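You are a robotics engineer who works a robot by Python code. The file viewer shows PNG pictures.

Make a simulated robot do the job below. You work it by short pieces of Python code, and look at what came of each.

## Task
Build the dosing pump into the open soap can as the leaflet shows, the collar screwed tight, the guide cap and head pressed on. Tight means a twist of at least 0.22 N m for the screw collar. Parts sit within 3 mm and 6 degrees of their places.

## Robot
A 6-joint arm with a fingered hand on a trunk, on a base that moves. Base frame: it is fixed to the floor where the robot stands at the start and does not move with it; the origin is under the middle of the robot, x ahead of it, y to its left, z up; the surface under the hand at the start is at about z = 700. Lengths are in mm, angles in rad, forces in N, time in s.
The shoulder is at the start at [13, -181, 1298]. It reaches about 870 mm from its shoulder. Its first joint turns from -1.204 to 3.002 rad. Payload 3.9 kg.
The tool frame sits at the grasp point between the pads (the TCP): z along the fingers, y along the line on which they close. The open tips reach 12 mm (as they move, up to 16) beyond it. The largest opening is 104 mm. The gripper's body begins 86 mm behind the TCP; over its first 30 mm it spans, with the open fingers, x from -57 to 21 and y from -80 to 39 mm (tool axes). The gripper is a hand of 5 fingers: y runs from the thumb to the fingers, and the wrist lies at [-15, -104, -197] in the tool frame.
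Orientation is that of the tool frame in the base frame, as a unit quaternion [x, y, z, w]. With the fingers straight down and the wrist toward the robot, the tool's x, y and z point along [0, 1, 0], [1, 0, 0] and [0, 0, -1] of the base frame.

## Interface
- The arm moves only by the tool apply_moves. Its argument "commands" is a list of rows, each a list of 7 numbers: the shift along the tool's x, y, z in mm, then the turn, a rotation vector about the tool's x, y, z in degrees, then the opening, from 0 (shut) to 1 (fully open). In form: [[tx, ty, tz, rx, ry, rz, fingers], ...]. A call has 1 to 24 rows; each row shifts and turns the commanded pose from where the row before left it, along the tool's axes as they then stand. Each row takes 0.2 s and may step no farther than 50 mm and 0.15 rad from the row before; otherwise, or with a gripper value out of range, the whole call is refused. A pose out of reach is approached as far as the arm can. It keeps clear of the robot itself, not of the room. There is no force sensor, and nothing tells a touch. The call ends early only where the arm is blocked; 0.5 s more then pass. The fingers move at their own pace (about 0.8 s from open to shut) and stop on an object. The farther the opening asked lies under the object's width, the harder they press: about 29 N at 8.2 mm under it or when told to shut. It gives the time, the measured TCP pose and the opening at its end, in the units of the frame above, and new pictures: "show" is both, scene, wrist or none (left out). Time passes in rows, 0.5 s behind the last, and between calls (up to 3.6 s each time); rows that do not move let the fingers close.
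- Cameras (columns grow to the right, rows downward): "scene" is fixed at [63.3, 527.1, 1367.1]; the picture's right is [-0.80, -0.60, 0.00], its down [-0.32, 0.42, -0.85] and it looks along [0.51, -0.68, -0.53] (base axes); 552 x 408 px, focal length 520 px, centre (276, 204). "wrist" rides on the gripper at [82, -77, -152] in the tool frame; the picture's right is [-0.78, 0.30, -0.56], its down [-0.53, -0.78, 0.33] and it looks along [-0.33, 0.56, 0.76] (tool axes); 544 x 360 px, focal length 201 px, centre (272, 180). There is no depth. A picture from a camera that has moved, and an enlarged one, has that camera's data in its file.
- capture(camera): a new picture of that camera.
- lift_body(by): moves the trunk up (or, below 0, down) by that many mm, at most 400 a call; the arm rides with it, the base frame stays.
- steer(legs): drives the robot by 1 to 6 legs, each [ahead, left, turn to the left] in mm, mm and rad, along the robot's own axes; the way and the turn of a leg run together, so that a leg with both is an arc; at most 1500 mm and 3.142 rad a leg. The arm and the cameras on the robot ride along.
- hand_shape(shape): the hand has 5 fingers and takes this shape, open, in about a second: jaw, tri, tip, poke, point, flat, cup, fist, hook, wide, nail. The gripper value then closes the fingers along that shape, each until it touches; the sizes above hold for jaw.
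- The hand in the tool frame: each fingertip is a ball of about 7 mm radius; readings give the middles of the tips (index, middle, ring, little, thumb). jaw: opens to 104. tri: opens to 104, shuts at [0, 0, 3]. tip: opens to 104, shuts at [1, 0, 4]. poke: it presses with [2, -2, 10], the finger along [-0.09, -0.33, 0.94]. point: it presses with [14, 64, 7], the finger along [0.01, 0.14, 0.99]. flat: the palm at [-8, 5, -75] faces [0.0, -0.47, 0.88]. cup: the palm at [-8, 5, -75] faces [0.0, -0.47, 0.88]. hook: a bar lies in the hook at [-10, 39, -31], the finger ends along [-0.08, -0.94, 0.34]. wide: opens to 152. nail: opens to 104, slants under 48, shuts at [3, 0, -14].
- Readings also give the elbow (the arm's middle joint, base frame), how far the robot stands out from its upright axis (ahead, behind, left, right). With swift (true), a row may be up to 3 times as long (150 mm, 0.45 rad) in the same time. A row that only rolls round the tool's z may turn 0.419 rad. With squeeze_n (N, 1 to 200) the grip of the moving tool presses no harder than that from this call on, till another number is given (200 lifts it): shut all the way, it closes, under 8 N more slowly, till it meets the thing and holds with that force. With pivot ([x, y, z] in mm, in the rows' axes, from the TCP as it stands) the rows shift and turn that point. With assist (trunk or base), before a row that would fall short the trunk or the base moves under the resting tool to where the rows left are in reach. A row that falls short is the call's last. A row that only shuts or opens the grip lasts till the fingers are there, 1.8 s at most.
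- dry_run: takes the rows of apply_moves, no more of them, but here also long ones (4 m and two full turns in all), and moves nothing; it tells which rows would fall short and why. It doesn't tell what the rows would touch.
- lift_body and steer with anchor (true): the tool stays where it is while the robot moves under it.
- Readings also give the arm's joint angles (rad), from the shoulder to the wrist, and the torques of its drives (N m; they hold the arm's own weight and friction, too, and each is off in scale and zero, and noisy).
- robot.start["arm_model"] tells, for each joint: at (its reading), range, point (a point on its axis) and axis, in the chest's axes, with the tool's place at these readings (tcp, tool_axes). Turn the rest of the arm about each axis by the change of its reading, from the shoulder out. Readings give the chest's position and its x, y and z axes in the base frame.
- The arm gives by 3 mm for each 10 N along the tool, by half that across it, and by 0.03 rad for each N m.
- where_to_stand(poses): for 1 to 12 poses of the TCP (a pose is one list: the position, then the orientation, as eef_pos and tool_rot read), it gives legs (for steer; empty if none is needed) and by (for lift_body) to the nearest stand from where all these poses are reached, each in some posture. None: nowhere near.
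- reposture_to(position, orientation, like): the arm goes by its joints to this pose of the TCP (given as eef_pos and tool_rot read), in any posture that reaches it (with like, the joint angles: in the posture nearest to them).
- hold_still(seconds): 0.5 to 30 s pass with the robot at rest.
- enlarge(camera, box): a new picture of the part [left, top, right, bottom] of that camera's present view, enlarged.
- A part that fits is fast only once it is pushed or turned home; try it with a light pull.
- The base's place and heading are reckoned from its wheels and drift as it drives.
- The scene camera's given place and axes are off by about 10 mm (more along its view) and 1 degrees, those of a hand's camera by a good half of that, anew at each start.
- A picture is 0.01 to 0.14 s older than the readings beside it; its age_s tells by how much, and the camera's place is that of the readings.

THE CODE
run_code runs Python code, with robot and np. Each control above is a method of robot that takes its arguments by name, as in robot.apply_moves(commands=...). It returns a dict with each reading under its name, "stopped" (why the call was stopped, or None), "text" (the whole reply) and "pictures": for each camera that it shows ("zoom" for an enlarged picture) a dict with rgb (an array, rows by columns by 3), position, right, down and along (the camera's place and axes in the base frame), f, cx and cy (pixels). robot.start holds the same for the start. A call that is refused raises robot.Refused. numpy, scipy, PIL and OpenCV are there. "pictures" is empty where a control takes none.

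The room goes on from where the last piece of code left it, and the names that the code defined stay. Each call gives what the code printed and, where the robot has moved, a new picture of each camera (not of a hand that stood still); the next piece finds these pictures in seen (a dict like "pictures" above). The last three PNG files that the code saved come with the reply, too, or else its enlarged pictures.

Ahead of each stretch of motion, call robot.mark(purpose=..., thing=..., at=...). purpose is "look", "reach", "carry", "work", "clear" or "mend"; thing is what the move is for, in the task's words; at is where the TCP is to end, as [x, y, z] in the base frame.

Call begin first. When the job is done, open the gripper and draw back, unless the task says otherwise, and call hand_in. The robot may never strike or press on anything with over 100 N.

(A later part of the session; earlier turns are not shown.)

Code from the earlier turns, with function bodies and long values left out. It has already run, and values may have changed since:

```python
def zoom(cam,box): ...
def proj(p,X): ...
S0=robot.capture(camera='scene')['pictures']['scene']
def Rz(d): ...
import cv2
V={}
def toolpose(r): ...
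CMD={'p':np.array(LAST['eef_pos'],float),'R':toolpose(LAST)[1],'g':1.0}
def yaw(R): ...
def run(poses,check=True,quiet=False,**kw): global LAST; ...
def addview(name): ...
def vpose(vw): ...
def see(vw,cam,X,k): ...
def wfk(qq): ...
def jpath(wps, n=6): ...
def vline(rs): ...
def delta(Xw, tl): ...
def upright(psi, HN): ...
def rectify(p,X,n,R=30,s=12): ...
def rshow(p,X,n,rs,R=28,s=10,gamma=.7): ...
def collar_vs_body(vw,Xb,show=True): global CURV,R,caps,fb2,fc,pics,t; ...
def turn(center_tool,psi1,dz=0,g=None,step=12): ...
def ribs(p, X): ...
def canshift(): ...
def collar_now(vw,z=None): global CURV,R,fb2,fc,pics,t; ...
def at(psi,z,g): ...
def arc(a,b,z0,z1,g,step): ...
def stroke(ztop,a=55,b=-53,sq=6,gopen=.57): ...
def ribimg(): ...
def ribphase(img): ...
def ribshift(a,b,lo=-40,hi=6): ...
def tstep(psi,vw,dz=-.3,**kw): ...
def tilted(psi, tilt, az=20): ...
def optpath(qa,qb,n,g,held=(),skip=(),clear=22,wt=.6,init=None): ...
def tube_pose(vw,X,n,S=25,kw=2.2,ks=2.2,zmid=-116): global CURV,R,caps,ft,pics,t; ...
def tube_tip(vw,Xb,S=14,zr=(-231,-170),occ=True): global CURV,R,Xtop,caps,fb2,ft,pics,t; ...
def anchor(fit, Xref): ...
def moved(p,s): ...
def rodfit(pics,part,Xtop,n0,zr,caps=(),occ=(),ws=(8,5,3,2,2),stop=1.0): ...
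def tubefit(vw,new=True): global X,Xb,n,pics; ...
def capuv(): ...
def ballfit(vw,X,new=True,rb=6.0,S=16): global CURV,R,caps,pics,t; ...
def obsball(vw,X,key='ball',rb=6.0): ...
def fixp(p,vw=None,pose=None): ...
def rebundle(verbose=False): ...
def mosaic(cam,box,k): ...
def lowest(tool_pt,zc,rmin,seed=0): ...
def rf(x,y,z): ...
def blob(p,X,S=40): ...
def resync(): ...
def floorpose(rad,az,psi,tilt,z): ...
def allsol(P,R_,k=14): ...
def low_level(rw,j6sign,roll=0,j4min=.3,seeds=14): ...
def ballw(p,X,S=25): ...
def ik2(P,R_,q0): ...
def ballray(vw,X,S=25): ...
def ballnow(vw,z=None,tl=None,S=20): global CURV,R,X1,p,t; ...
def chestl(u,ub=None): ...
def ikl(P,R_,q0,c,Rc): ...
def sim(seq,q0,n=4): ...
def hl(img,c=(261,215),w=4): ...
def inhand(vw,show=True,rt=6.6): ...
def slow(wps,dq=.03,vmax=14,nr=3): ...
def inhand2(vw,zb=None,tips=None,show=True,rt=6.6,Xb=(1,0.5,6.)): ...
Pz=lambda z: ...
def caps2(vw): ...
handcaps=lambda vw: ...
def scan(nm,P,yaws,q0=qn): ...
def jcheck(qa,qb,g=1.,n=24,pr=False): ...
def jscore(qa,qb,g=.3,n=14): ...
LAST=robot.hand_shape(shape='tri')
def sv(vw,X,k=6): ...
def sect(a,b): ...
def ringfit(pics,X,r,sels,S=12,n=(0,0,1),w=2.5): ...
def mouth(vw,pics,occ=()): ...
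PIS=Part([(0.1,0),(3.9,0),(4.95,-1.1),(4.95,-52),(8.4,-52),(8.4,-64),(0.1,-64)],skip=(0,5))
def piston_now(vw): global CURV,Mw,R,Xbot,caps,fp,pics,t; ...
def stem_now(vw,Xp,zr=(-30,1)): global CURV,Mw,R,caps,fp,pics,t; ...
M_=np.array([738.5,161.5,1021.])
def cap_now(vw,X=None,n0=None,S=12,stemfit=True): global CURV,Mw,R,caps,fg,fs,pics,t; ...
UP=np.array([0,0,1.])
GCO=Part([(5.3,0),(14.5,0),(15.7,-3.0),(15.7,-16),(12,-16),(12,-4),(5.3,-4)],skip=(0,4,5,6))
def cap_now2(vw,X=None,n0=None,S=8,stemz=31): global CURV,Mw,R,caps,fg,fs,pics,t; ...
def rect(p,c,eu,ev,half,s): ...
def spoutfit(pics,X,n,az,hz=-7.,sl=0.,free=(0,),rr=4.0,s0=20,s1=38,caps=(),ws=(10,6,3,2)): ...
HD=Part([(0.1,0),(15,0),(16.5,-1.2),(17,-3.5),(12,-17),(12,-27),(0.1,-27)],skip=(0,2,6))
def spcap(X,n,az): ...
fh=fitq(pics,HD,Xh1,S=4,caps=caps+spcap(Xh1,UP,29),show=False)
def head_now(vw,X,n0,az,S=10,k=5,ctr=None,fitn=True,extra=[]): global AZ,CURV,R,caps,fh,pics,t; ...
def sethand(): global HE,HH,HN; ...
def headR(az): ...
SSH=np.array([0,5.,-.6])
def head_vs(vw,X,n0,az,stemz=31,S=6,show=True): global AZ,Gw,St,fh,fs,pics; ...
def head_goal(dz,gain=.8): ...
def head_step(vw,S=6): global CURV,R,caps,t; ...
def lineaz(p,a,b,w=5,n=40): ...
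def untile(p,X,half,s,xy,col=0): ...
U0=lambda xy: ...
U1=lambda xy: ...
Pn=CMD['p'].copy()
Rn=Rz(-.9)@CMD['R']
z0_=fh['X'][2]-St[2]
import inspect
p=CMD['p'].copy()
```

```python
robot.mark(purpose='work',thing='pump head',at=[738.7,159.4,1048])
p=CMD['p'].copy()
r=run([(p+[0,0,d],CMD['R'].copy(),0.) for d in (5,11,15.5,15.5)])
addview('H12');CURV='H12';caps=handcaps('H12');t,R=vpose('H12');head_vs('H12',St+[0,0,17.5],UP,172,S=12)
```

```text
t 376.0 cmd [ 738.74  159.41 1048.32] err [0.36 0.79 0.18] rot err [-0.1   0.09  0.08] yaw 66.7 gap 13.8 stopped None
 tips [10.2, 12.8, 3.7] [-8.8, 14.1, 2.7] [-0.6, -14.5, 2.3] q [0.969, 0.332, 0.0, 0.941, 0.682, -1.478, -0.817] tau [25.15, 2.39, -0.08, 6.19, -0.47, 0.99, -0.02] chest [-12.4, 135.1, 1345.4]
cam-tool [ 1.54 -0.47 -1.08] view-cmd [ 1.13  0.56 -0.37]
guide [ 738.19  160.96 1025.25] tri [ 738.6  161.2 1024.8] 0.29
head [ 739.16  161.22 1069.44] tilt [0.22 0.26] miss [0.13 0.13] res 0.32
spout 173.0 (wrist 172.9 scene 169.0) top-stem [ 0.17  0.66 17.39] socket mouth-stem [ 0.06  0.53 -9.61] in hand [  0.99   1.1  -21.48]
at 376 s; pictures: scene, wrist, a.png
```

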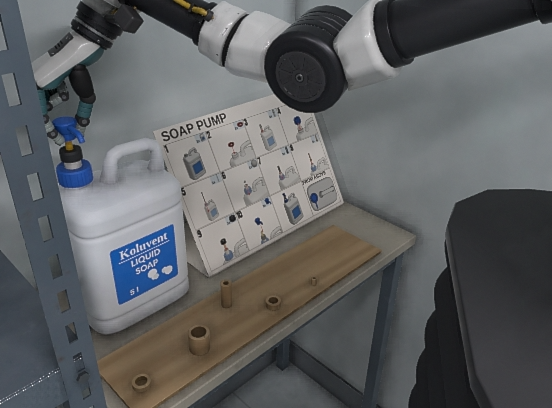

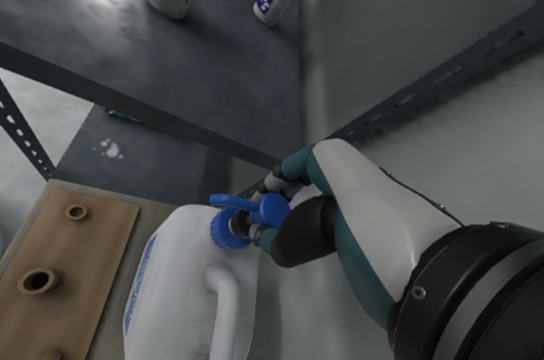

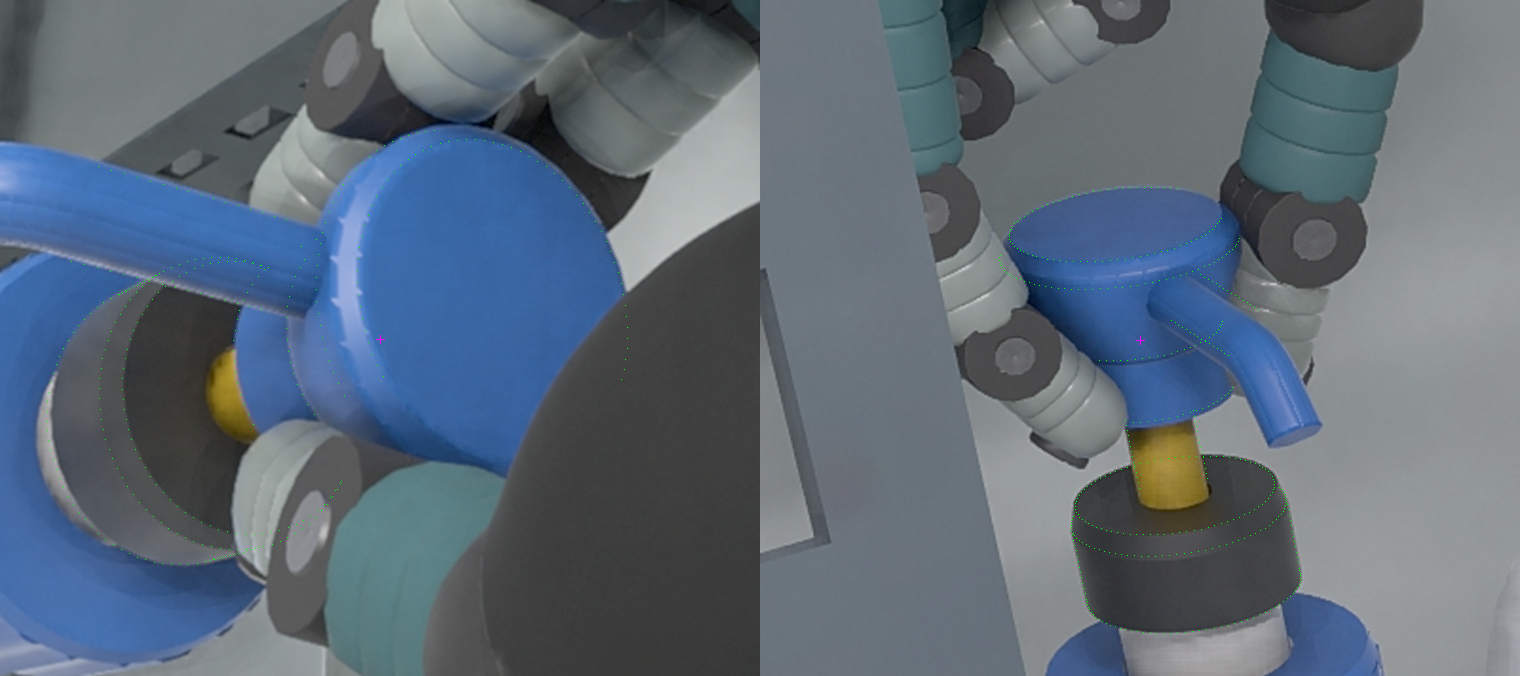

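```python
robot.mark(purpose='work',thing='pump head',at=[738.7,159.4,1050])
p=CMD['p'].copy()
r=run([(p+[0,0,d],CMD['R'].copy(),0.) for d in (2.5,4.7,4.7)])
addview('H13');CURV='H13';caps=handcaps('H13');t,R=vpose('H13');head_vs('H13',St+[0,0,18],UP,172,S=12)
```

```text
t 377.1 cmd [ 738.74  159.41 1053.02] err [-0.14  1.09 -1.02] rot err [-0.21  0.11  0.08] yaw 66.7 gap 13.5 stopped None
 tips [10.2, 12.8, 3.7] [-8.8, 14.1, 2.7] [-0.6, -14.5, 2.3] q [0.967, 0.33, 0.0, 0.956, 0.679, -1.489, -0.806] tau [29.45, 2.4, -0.25, 6.71, -0.13, 0.85, 0.02] chest [-11.7, 134.9, 1347.7]
cam-tool [ 0.45  0.74 -0.66] view-cmd [ 0.08  1.46 -1.36]
guide [ 737.89  161.28 1025.25] tri [ 738.16  161.46 1025.  ] 0.3
head [ 738.98  162.77 1071.93] tilt [0.94 0.78] miss [0.16 0.16] res 0.3
spout 173.7 (wrist 173.7 scene 169.7) top-stem [ 0.3   1.89 19.88] socket mouth-stem [-0.15  1.52 -7.12] in hand [  0.46   1.99 -20.25]
at 377 s; pictures: scene, wrist, a.png
```

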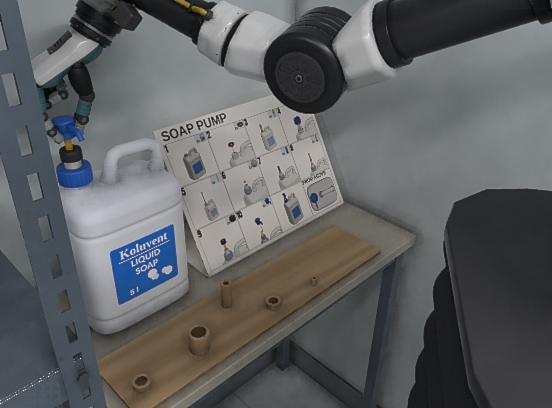

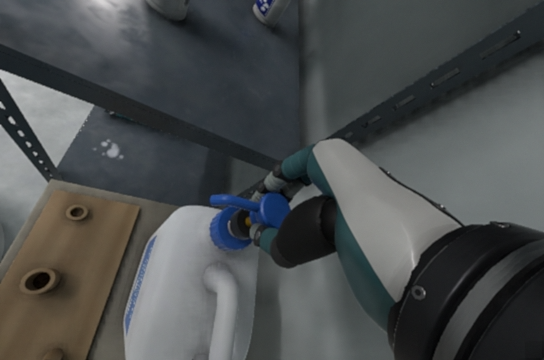

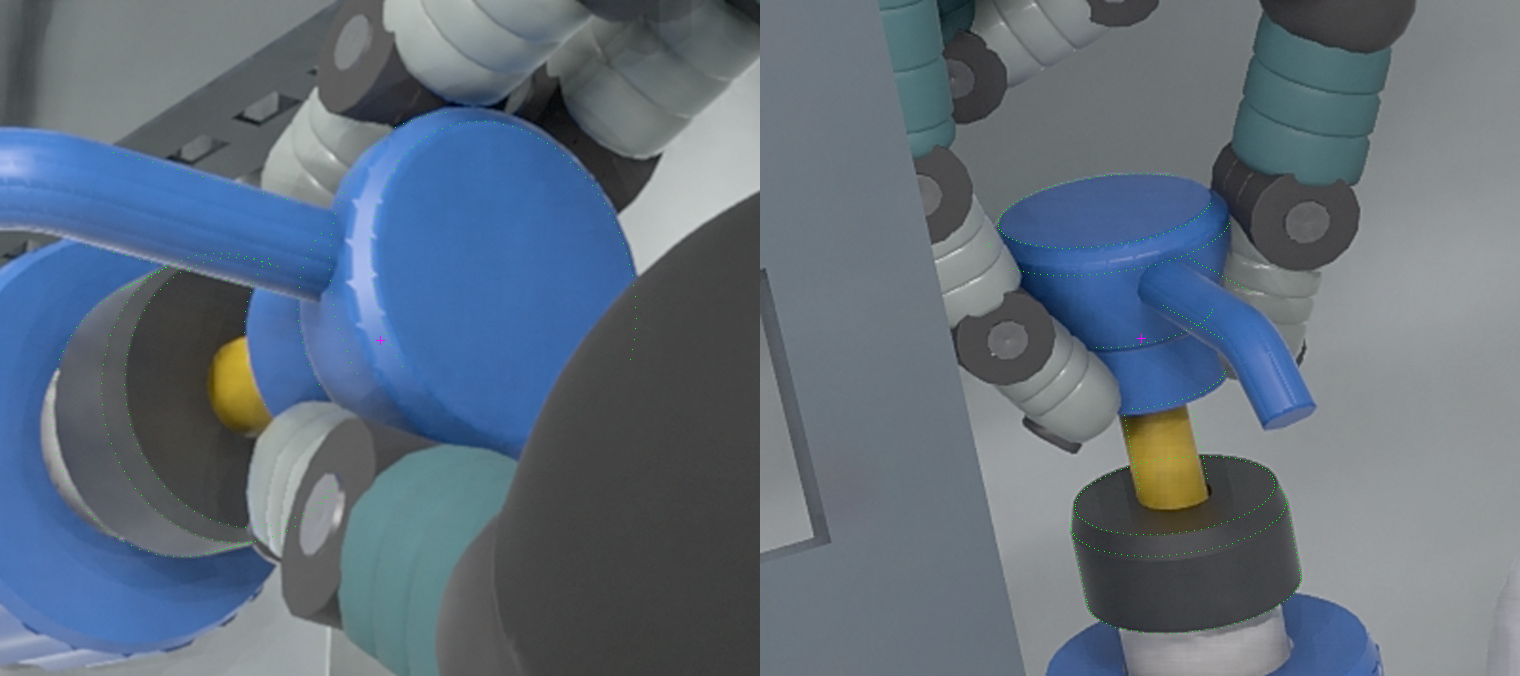

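```python
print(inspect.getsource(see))
for nm,P in (('PIS',PIS),('HD',HD),('GCO',GCO)):
    print(nm,{k:(v if np.size(v)<60 else np.shape(v)) for k,v in P.__dict__.items()})
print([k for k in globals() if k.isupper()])
```

```text
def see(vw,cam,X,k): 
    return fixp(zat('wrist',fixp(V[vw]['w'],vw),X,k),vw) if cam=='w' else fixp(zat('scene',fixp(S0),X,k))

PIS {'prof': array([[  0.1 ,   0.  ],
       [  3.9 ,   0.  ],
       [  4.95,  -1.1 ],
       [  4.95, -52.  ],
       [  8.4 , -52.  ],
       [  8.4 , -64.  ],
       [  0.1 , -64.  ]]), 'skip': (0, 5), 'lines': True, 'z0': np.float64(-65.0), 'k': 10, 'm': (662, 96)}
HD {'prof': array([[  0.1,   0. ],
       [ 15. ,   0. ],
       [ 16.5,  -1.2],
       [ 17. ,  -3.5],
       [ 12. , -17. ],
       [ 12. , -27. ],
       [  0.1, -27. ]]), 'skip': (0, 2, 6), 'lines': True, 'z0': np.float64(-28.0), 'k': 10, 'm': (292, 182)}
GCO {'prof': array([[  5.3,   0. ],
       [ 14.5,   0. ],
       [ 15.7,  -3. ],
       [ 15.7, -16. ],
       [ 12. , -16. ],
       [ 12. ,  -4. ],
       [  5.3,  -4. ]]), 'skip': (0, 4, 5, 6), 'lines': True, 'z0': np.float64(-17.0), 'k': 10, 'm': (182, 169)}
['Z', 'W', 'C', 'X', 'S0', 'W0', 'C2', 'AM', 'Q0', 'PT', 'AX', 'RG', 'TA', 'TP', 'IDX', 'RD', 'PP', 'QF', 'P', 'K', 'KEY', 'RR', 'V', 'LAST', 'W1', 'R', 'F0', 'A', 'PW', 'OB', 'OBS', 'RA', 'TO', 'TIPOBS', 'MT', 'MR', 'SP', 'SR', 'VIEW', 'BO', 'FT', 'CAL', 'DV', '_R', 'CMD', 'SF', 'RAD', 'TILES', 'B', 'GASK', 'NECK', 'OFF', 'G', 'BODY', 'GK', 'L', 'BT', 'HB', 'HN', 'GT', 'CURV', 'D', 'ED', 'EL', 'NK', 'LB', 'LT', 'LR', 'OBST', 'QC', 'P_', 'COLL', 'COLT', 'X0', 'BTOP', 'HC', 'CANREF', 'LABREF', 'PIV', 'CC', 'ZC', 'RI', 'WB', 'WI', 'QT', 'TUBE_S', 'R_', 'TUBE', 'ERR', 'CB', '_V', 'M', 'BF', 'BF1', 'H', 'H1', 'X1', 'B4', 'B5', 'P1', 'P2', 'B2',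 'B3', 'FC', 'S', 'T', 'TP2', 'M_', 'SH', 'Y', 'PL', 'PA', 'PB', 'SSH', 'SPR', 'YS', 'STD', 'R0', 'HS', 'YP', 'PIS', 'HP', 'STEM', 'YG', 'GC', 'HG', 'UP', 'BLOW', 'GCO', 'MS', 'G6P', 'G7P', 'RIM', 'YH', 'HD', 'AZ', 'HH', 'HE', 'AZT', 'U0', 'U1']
at 377 s; pictures: none, as the robot has not moved
```

```python
from PIL import Image
Xs=M_+[0,0,14]
def stemshots(vw,n=8):
    out={}
    for cam in ('s','w'):
        p0=fixp(S0) if cam=='s' else fixp(V[vw]['w'],vw)
        u,v=proj(p0,Xs-SSH if cam=='s' else Xs)
        hw,hh=(23,17) if cam=='s' else (24,16)
        box=[int(u-hw),int(v-hh),int(u+hw),int(v+hh)]
        a=np.mean([zoom('scene' if cam=='s' else 'wrist',box)['rgb'].astype(float) for _ in range(n)],0)
        out[cam]=(a,box)
    return out
SS13=stemshots('H13')
ims=[]
for cam in 'sw':
    a,box=SS13[cam];print(box,a.shape)
    g=a[...,0];hp=g-cv2.GaussianBlur(g,(0,0),8)
    hp=cv2.GaussianBlur(hp,(0,0),1)
    ims.append(np.hstack([a,np.repeat(np.clip(128+hp*18,0,255)[...,None],3,2)]))
w=max(i.shape[1] for i in ims)
Image.fromarray(np.vstack([np.pad(i,((0,0),(0,w-i.shape[1]),(0,0))) for i in ims]).astype(np.uint8)).save('a.png')
```

```text
[45, 125, 91, 159] (408, 552, 3)
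[231, 204, 279, 236] (360, 544, 3)
at 377 s; pictures: a.png
```

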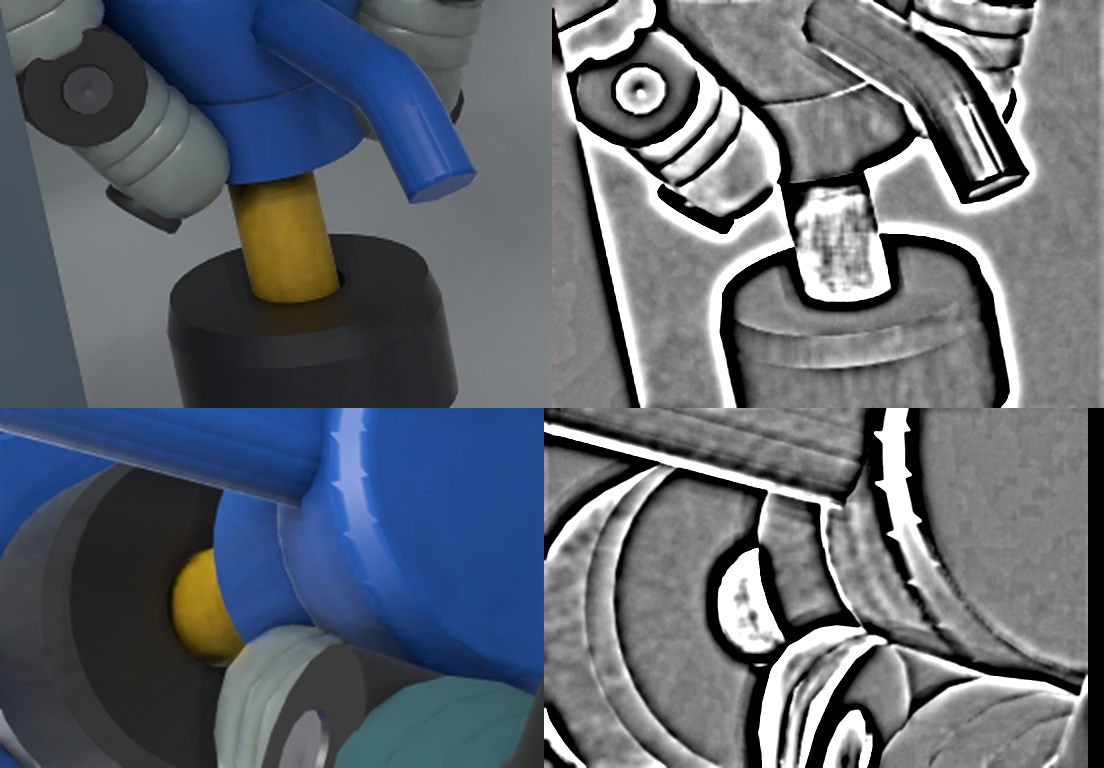

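```python
robot.mark(purpose='work',thing='pump head',at=[738.7,159.4,1048.5])
p=CMD['p'].copy()
r=run([(p+[0,-.2,d],CMD['R'].copy(),0.) for d in (-2.5,-4.7,-4.7)])
addview('H14');CURV='H14';caps=handcaps('H14');t,R=vpose('H14');head_vs('H14',St+[0,0,18],UP,172,S=12,show=False)
box=SS13['s'][1]
a14=np.mean([zoom('scene',box)['rgb'].astype(float) for _ in range(8)],0);a13=SS13['s'][0]
def hp_(a):
    m=((a[...,0]>a[...,2]+50)).astype(np.uint8);m=cv2.erode(m,np.ones((7,7),np.uint8)).astype(float)
    g=np.log(a[...,0]+a[...,1]+1)
    lo=cv2.GaussianBlur(g*m,(0,0),5)/np.maximum(cv2.GaussianBlur(m,(0,0),5),1e-3)
    return cv2.GaussianBlur((g-lo)*m,(0,0),.8),m
h13,m13=hp_(a13);h14,m14=hp_(a14)
cr=lambda a:cv2.resize(a[160:320,210:360],None,fx=3,fy=3,interpolation=cv2.INTER_CUBIC)
im=np.vstack([np.hstack([cr(a13),cr(a14)]),np.repeat(np.hstack([cr(np.clip(128+h*6000,0,255)) for h in (h13,h14)])[...,None],3,2)])
Image.fromarray(np.clip(im,0,255).astype(np.uint8)).save('a.png')
```

```text
t 377.9 cmd [ 738.74  159.21 1048.32] err [-0.74  0.09  0.08] rot err [-0.1   0.09  0.08] yaw 66.7 gap 13.5 stopped None
 tips [10.2, 12.8, 3.7] [-8.8, 14.1, 2.7] [-0.6, -14.5, 2.3] q [0.967, 0.33, 0.0, 0.946, 0.681, -1.48, -0.813] tau [25.88, 1.66, -0.03, 6.5, -0.25, 0.8, 0.04] chest [-11.9, 135.7, 1347.7]
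cam-tool [ 1.2   2.11 -0.64] view-cmd [-0.14  1.15 -0.25]
guide [ 737.02  160.83 1025.25] tri [ 737.74  161.36 1024.9 ] 0.29
head [ 738.27  161.72 1069.57] tilt [0.69 0.29] miss [0.18 0.18] res 0.36
spout 173.4 (wrist 173.3 scene 169.8) top-stem [ 0.45  1.28 17.52] socket mouth-stem [ 0.12  1.15 -9.48] in hand [  0.68   1.35 -21.48]
at 378 s; pictures: scene, wrist, a.png
```

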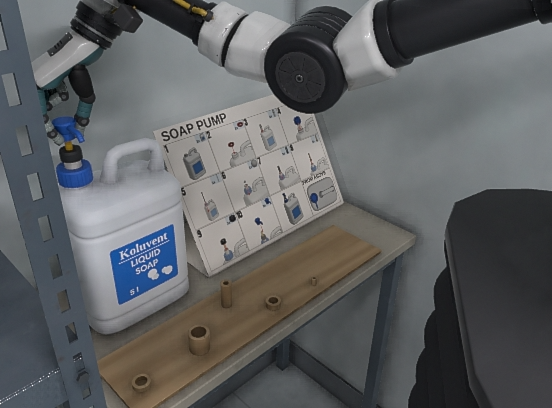

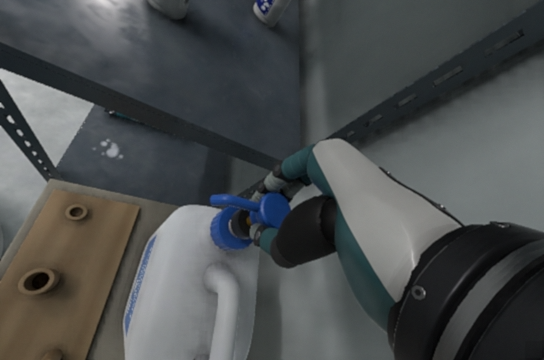

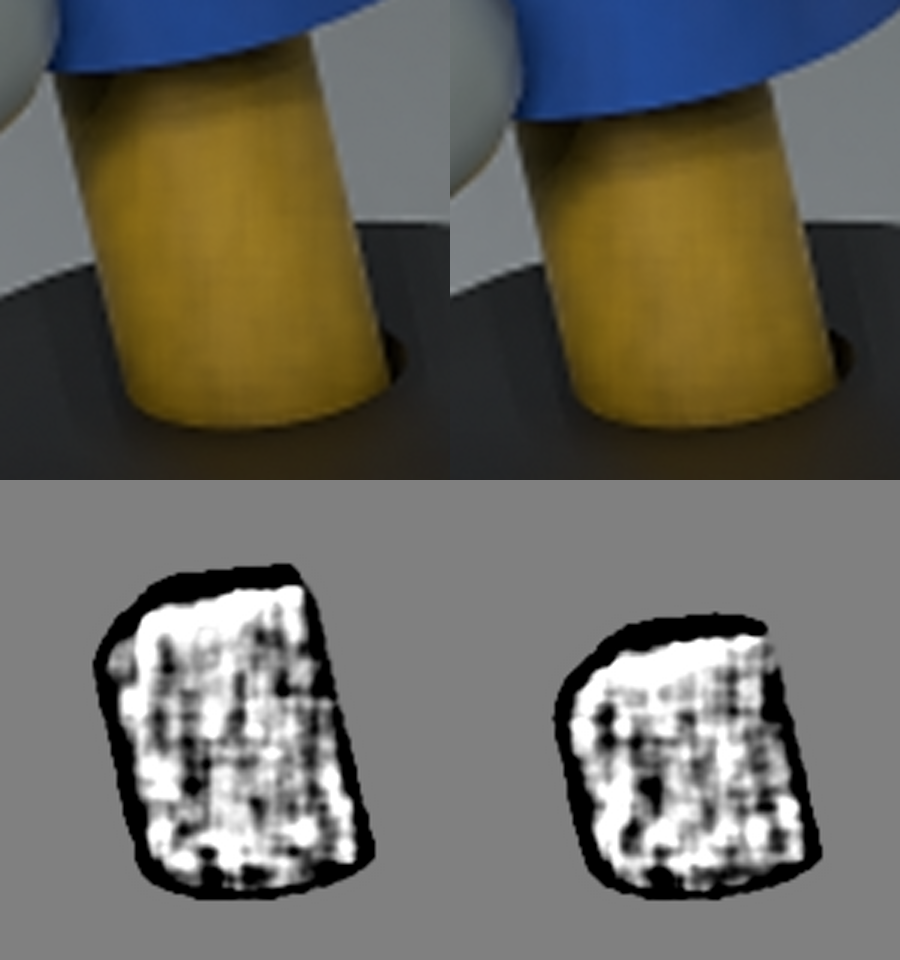

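```python
def unwrap(a):
    # rectify the stem between its two edges
    y=(a[...,0]-a[...,2])
    rows=np.arange(205,285);Ls=[];Rs=[]
    for v in rows:
        xs=np.where(y[v,215:365]>22)[0]+215;Ls.append(xs[0]);Rs.append(xs[-1])
    pl=np.polyfit(rows[15:],Ls[15:],1);pr=np.polyfit(rows[:65],Rs[:65],1)
    print('edges',pl,pr,'lean deg',np.degrees(np.arctan([pl[0],pr[0]])))
    vv=np.arange(175,305);s=np.linspace(.06,.94,76)
    U=np.polyval(pl,vv)[:,None]*(1-s)+np.polyval(pr,vv)[:,None]*s
    Vv=vv[:,None]+0*s
    return cv2.remap(np.log(a[...,0]+a[...,1]+1).astype(np.float32),U.astype(np.float32),Vv.astype(np.float32),cv2.INTER_LINEAR)
u13=unwrap(a13);u14=unwrap(a14)
def bp(u,s1=1,s2=4):
    return cv2.GaussianBlur(u,(0,0),s1)-cv2.GaussianBlur(u,(0,0),s2)
for s1,s2 in((.7,2),(1,3),(1.5,4)):
    b13,b14=bp(u13,s1,s2),bp(u14,s1,s2)
    b13-=b13[45:105].mean(0);b14-=b14[60:105].mean(0)
    res=[]
    for d in range(-4,26,1):
        best=max(np.corrcoef(b14[62:106,6:-6].ravel(),b13[62-d:106-d,6+e:76-6+e].ravel())[0,1] for e in(-2,-1,0,1,2))
        res.append(round(best,2))
    print(s1,s2,res)
im=np.hstack([cv2.resize(np.clip(128+b*12000,0,255),None,fx=6,fy=6,interpolation=cv2.INTER_CUBIC) for b in (b13,b14)])
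Image.fromarray(np.clip(im,0,255).astype(np.uint8)).save('a.png')
```

```text
edges [  0.22 187.11] [  0.23 272.14] lean deg [12.55 13.19]
edges [  0.19 195.28] [  0.23 273.01] lean deg [10.7  12.84]
0.7 2 [np.float64(0.13), np.float64(0.19), np.float64(0.34), np.float64(0.53), np.float64(0.61), np.float64(0.5), np.float64(0.32), np.float64(0.18), np.float64(0.15), np.float64(0.2), np.float64(0.3), np.float64(0.35), np.float64(0.34), np.float64(0.27), np.float64(0.2), np.float64(0.14), np.float64(0.13), np.float64(0.13), np.float64(0.12), np.float64(0.09), np.float64(0.04), np.float64(-0.01), np.float64(-0.05), np.float64(-0.07), np.float64(-0.06), np.float64(-0.03), np.float64(0.0), np.float64(0.04), np.float64(0.06), np.float64(0.06)]
1 3 [np.float64(0.21), np.float64(0.34), np.float64(0.47), np.float64(0.58), np.float64(0.63), np.float64(0.56), np.float64(0.45), np.float64(0.33), np.float64(0.26), np.float64(0.27), np.float64(0.32), np.float64(0.36), np.float64(0.35), np.float64(0.31), np.float64(0.25), np.float64(0.19), np.float64(0.15), np.float64(0.13), np.float64(0.1), np.float64(0.07), np.float64(0.02), np.float64(-0.03), np.float64(-0.08), np.float64(-0.1), np.float64(-0.09), np.float64(-0.06), np.float64(-0.02), np.float64(0.01), np.float64(0.03), np.float64(0.03)]
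1.5 4 [np.float64(0.3), np.float64(0.43), np.float64(0.54), np.float64(0.61), np.float64(0.64), np.float64(0.61), np.float64(0.55), np.float64(0.48), np.float64(0.42), np.float64(0.39), np.float64(0.39), np.float64(0.38), np.float64(0.36), np.float64(0.34), np.float64(0.3), np.float64(0.25), np.float64(0.2), np.float64(0.16), np.float64(0.11), np.float64(0.06), np.float64(0.01), np.float64(-0.05), np.float64(-0.1), np.float64(-0.15), np.float64(-0.14), np.float64(-0.11), np.float64(-0.08), np.float64(-0.06), np.float64(-0.04), np.float64(-0.03)]
at 378 s; pictures: a.png
```

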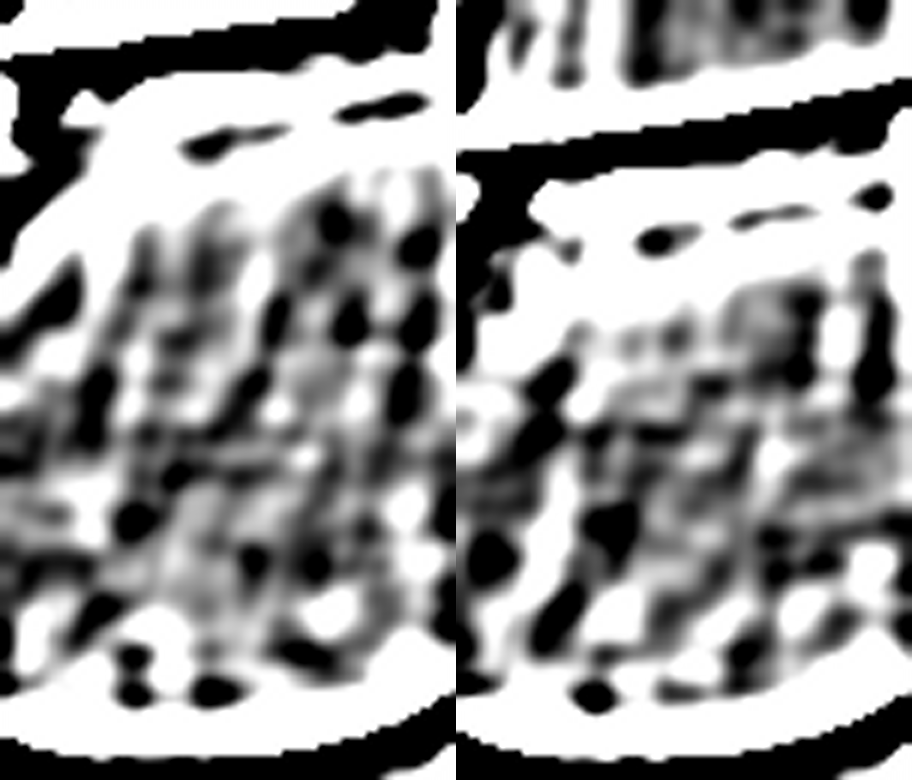

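```python
robot.mark(purpose='work',thing='pump head',at=[738.7,159.2,1066])
HB_=[22,95,114,163]
def gshot(): return zoom('scene',HB_)
g0=gshot();a0=g0['rgb'].astype(np.uint8)
u,v=proj(fixp(g0),fh['X']-SSH);print(u,v)
u,v=int(u),int(v);TM=a0[v-25:v+45,u-45:u+45]
def rise():
    b=gshot()['rgb'].astype(np.uint8);m=cv2.matchTemplate(b,TM,cv2.TM_CCOEFF_NORMED);_,s,_,loc=cv2.minMaxLoc(m)
    d=np.array([loc[0]-(u-45),loc[1]-(v-25)]);e=(np.array(proj(fixp(g0),fh['X']-SSH+[0,0,10]))-proj(fixp(g0),fh['X']-SSH))/10
    return d@e/(e@e),s,b
p0=CMD['p'].copy();ims=[a0];prev=0
for d in (7.5,):
    r=run([(p0+[0,0,(prev+d)/2],CMD['R'].copy(),0.),(p0+[0,0,d],CMD['R'].copy(),0.)],quiet=True);prev=d
    h,s,b=rise();ims.append(b);print('cmd +%.1f head +%.2f (%.2f) err'%(d,h,s),toolpose(r)[0]-CMD['p'],'tau',r['joint torques'],'gap',r['finger_gap'])
Image.fromarray(np.hstack(ims)).save('a.png')
```

```text
252.87618323102265 151.56392085367355
cmd +7.5 head +6.17 (0.90) err [ 1.76  2.29 -0.32] tau [28.97, 2.39, -0.01, 6.91, -0.17, 0.75, -0.03] gap 13.5
at 380 s; pictures: scene, wrist, a.png
```

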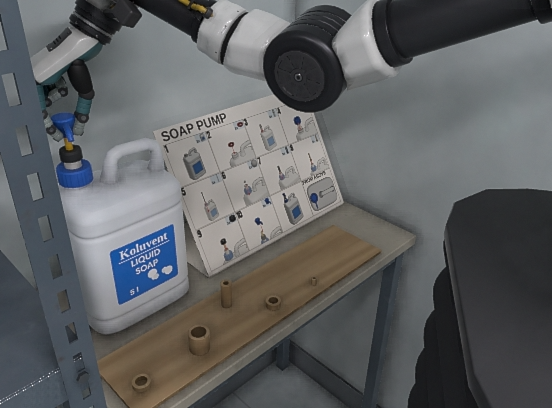

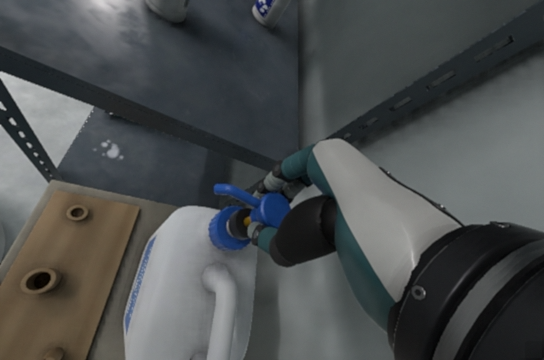

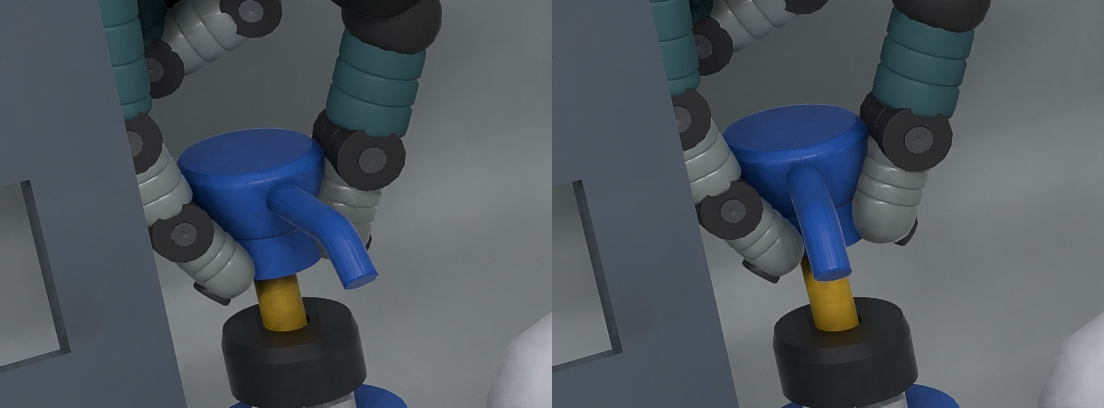

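```python
print({k:v for k,v in LAST.items() if k not in('pictures','text')})
addview('H15');CURV='H15';caps=handcaps('H15');t,R=vpose('H15');head_vs('H15',St+[0,1,23.5],UP,150,S=12)
```

```text
{'stopped': None, 'time_s': 379.0, 'eef_pos': [740.5, 161.5, 1055.5], 'tool_rot': [0.202, 0.979, 0.003, 0.005], 'finger_gap': 13.5, 'shape': 'tri', 'fingertips': [[10.2, 12.8, 3.7], [-8.8, 14.1, 2.7], [-24.8, -3.8, -65.9], [-36.4, -4.7, -69.4], [-0.6, -14.5, 2.3]], 'joint angles': [0.97, 0.332, 0.0, 0.962, 0.679, -1.496, -0.803], 'joint torques': [28.97, 2.39, -0.01, 6.91, -0.17, 0.75, -0.03], 'elbow': [398.6, 31.4, 1195.8], "joints allow a turn about the tool's z of": [2.269, -0.175], 'trunk travel left (down, up)': [-450.0, 7.0], 'robot x, y, heading': [10.4, 152.2, 0.488], 'stands out': [702.0, 306.0, 284.0, 463.0], 'chest position': [-12.2, 135.1, 1348.0], 'chest axes': [[0.882, 0.4712, -0.0021], [-0.4712, 0.882, 0.0029], [0.0032, -0.0016, 1.0]]}
cam-tool [-1.6  -1.75 -1.29] view-cmd [ 0.96  1.42 -0.97]
guide [ 738.59  161.39 1025.25] tri [ 738.81  161.49 1024.88] 0.31
head [ 740.7   162.12 1075.29] tilt [0.56 0.63] miss [0.04 0.04] res 0.25
spout 148.8 (wrist 148.1 scene 148.7) top-stem [ 1.31  1.12 23.24] socket mouth-stem [ 1.05  0.82 -3.76] in hand [ -0.45   1.94 -20.42]
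at 380 s; pictures: a.png
```

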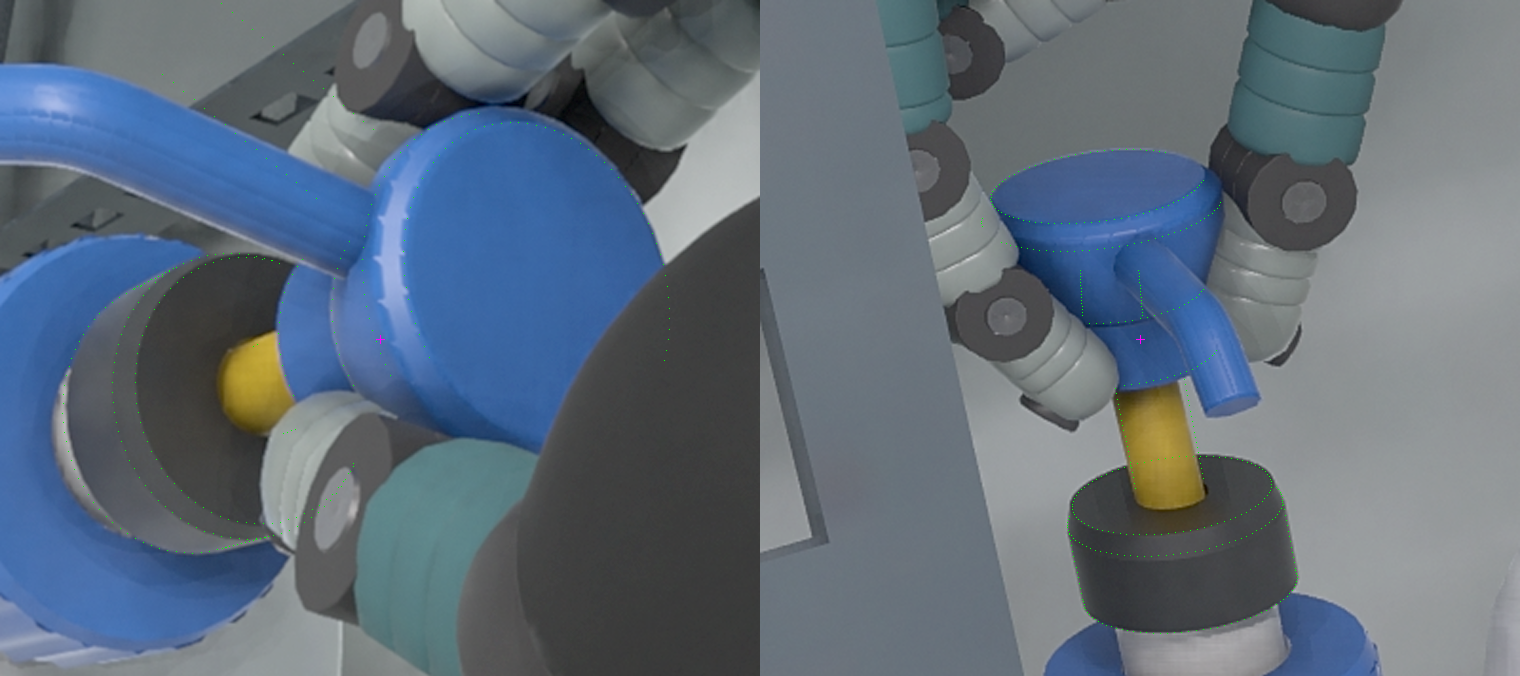

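```python
ims=[gshot()['rgb'].astype(np.uint8) for _ in range(2)]
Image.fromarray(np.hstack(ims)).save('b.png')
addview('H15');CURV='H15';caps=handcaps('H15');t,R=vpose('H15');head_vs('H15',St+[1,1,23.3],UP,163,S=12)
```

```text
cam-tool [-1.6  -1.75 -1.29] view-cmd [ 0.96  1.42 -0.97]
guide [ 738.6   161.4  1025.25] tri [ 738.81  161.5  1024.89] 0.31
head [ 740.46  162.2  1075.37] tilt [0.67 0.62] miss [0. 0.] res 0.26
spout 165.6 (wrist 165.7 scene 163.0) top-stem [ 1.06  1.2  23.32] socket mouth-stem [ 0.75  0.91 -3.68] in hand [ -0.2    1.93 -20.5 ]
at 380 s; pictures: b.png, a.png
```

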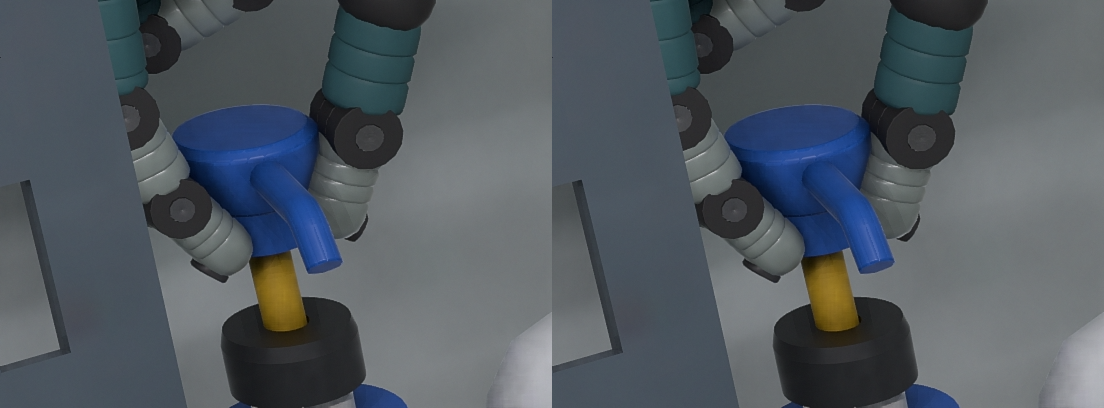

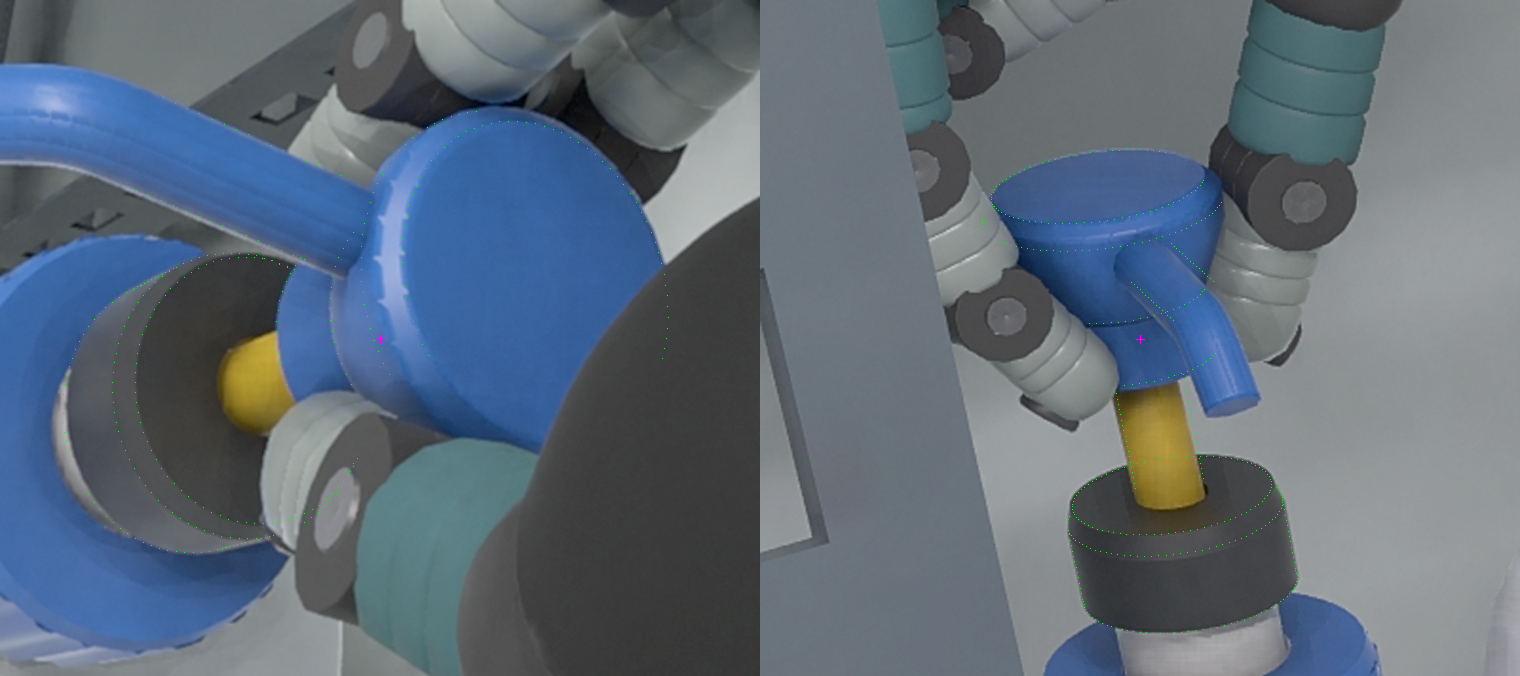

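```python
robot.mark(purpose='work',thing='pump head',at=[737.8,158.5,1061.5])
TM=a0[v-25:v+12,u-60:u+60]
def rise():
    b=gshot()['rgb'].astype(np.uint8);m=cv2.matchTemplate(b,TM,cv2.TM_CCOEFF_NORMED);_,s,_,loc=cv2.minMaxLoc(m)
    d=np.array([loc[0]-(u-60),loc[1]-(v-25)]);e=(np.array(proj(fixp(g0),M_+[0,0,58]-SSH))-proj(fixp(g0),M_+[0,0,48]-SSH))/10
    return d@e/(e@e),s,b
p=CMD['p'].copy()
r=run([(p+[-.7,-.5,3],CMD['R'].copy(),0.),(p+[-1.1,-.8,6],CMD['R'].copy(),0.)])
h,s,b=rise();print('head +%.2f (%.2f)'%(h,s))
Image.fromarray(np.hstack([b,gshot()['rgb'].astype(np.uint8)])).save('b.png')
```

```text
t 381.1 cmd [ 737.64  158.41 1061.82] err [ 0.26  0.59 -0.92] rot err [-0.21  0.11  0.08] yaw 66.7 gap 13.8 stopped None
 tips [10.0, 12.2, 3.8] [-11.8, 15.3, 2.9] [-0.4, -12.9, 2.6] q [0.967, 0.335, 0.0, 0.986, 0.684, -1.513, -0.791] tau [28.16, 3.78, -0.19, 7.34, -0.26, 0.82, 0.04] chest [-12.0, 135.2, 1348.0]
head +11.00 (0.96)
at 381 s; pictures: scene, wrist, b.png
```

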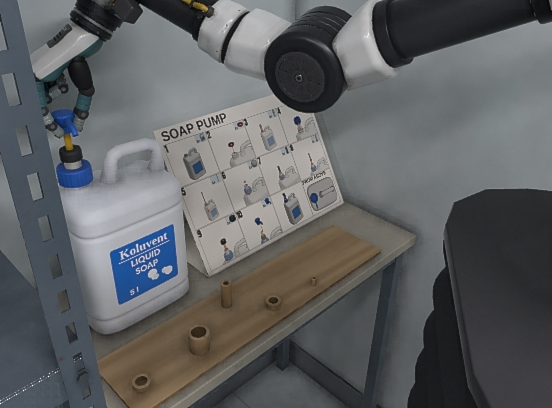

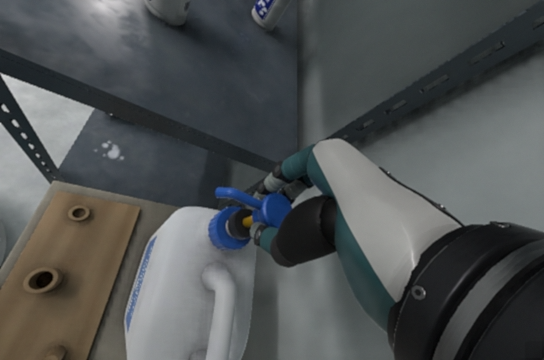

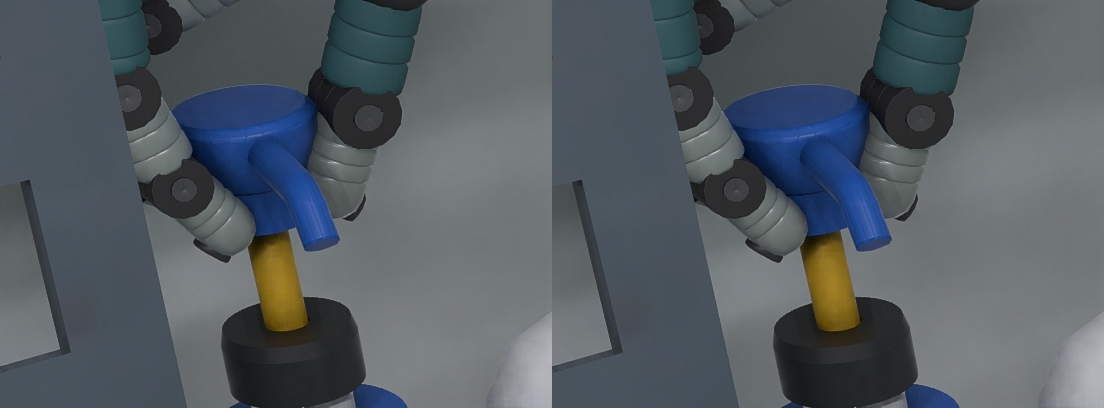

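```python
robot.mark(purpose='work',thing='pump head',at=[737.6,158.4,1067])
p=CMD['p'].copy()
r=run([(p+[0,0,3],CMD['R'].copy(),0.),(p+[0,0,6],CMD['R'].copy(),0.)])
h,s,b=rise();print('head +%.2f (%.2f)'%(h,s))
Image.fromarray(np.hstack([b,gshot()['rgb'].astype(np.uint8)])).save('b.png')
```

```text
t 381.8 cmd [ 737.64  158.41 1067.82] err [ 0.86  0.99 -0.62] rot err [-0.1   0.09  0.08] yaw 66.7 gap 13.7 stopped None
 tips [10.0, 12.2, 3.8] [-12.9, 14.4, 3.1] [0.2, -12.6, 1.7] q [0.977, 0.337, 0.0, 0.988, 0.682, -1.524, -0.785] tau [29.0, 2.89, -0.16, 6.68, -0.29, 0.77, -0.03] chest [-12.2, 135.2, 1348.0]
head +18.86 (0.92)
at 382 s; pictures: scene, wrist, b.png
```

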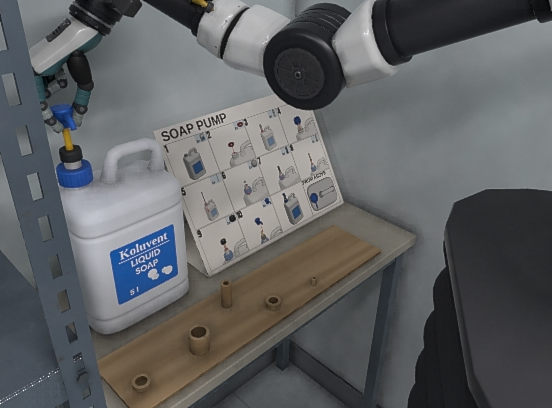

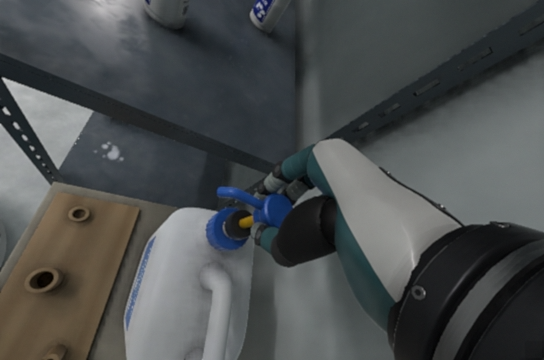

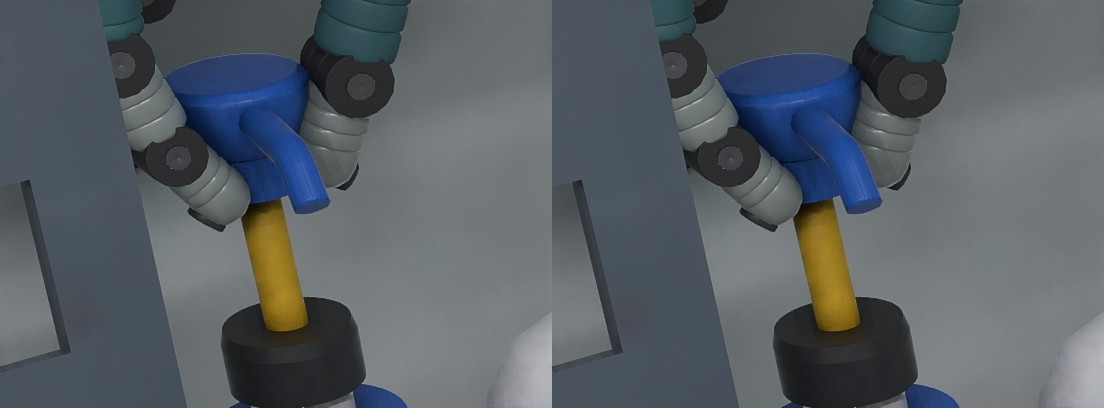

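```python
robot.mark(purpose='work',thing='pump head',at=[737.8,158.6,1071])
p=CMD['p'].copy()
r=run([(p+[-.2,-.2,3.5],CMD['R'].copy(),0.),(p+[-.3,-.3,6.5],CMD['R'].copy(),0.)])
h,s,b=rise();print('head +%.2f (%.2f)'%(h,s))
addview('H16');CURV='H16';caps=handcaps('H16');t,R=vpose('H16');head_vs('H16',St+[0,1,38],UP,165,S=12)
```

```text
t 382.8 cmd [ 737.34  158.11 1074.32] err [ 0.76  0.09 -3.52] rot err [-0.18  0.22  0.08] yaw 66.7 gap 11.7 stopped None
 tips [11.5, 9.6, 3.0] [-9.0, 15.9, 3.5] [-3.9, -12.7, 1.9] q [0.976, 0.339, 0.0, 1.004, 0.682, -1.538, -0.777] tau [31.46, 3.41, -0.05, 8.57, -0.27, 1.03, 0.08] chest [-11.9, 136.1, 1348.2]
head +21.86 (0.69)
cam-tool [0.84 1.17 0.09] view-cmd [ 1.18  0.68 -3.48]
guide [ 738.8   160.62 1025.25] tri [ 739.37  160.95 1024.49] 0.43
head [ 739.92  160.69 1091.48] tilt [-0.93  0.68] miss [0.61 0.61] res 0.41
spout 164.8 (wrist 165.1 scene 160.8) top-stem [ 0.32  0.47 39.43] socket mouth-stem [ 0.76  0.15 12.44] in hand [ -0.65   2.48 -20.61]
at 384 s; pictures: scene, wrist, a.png
```

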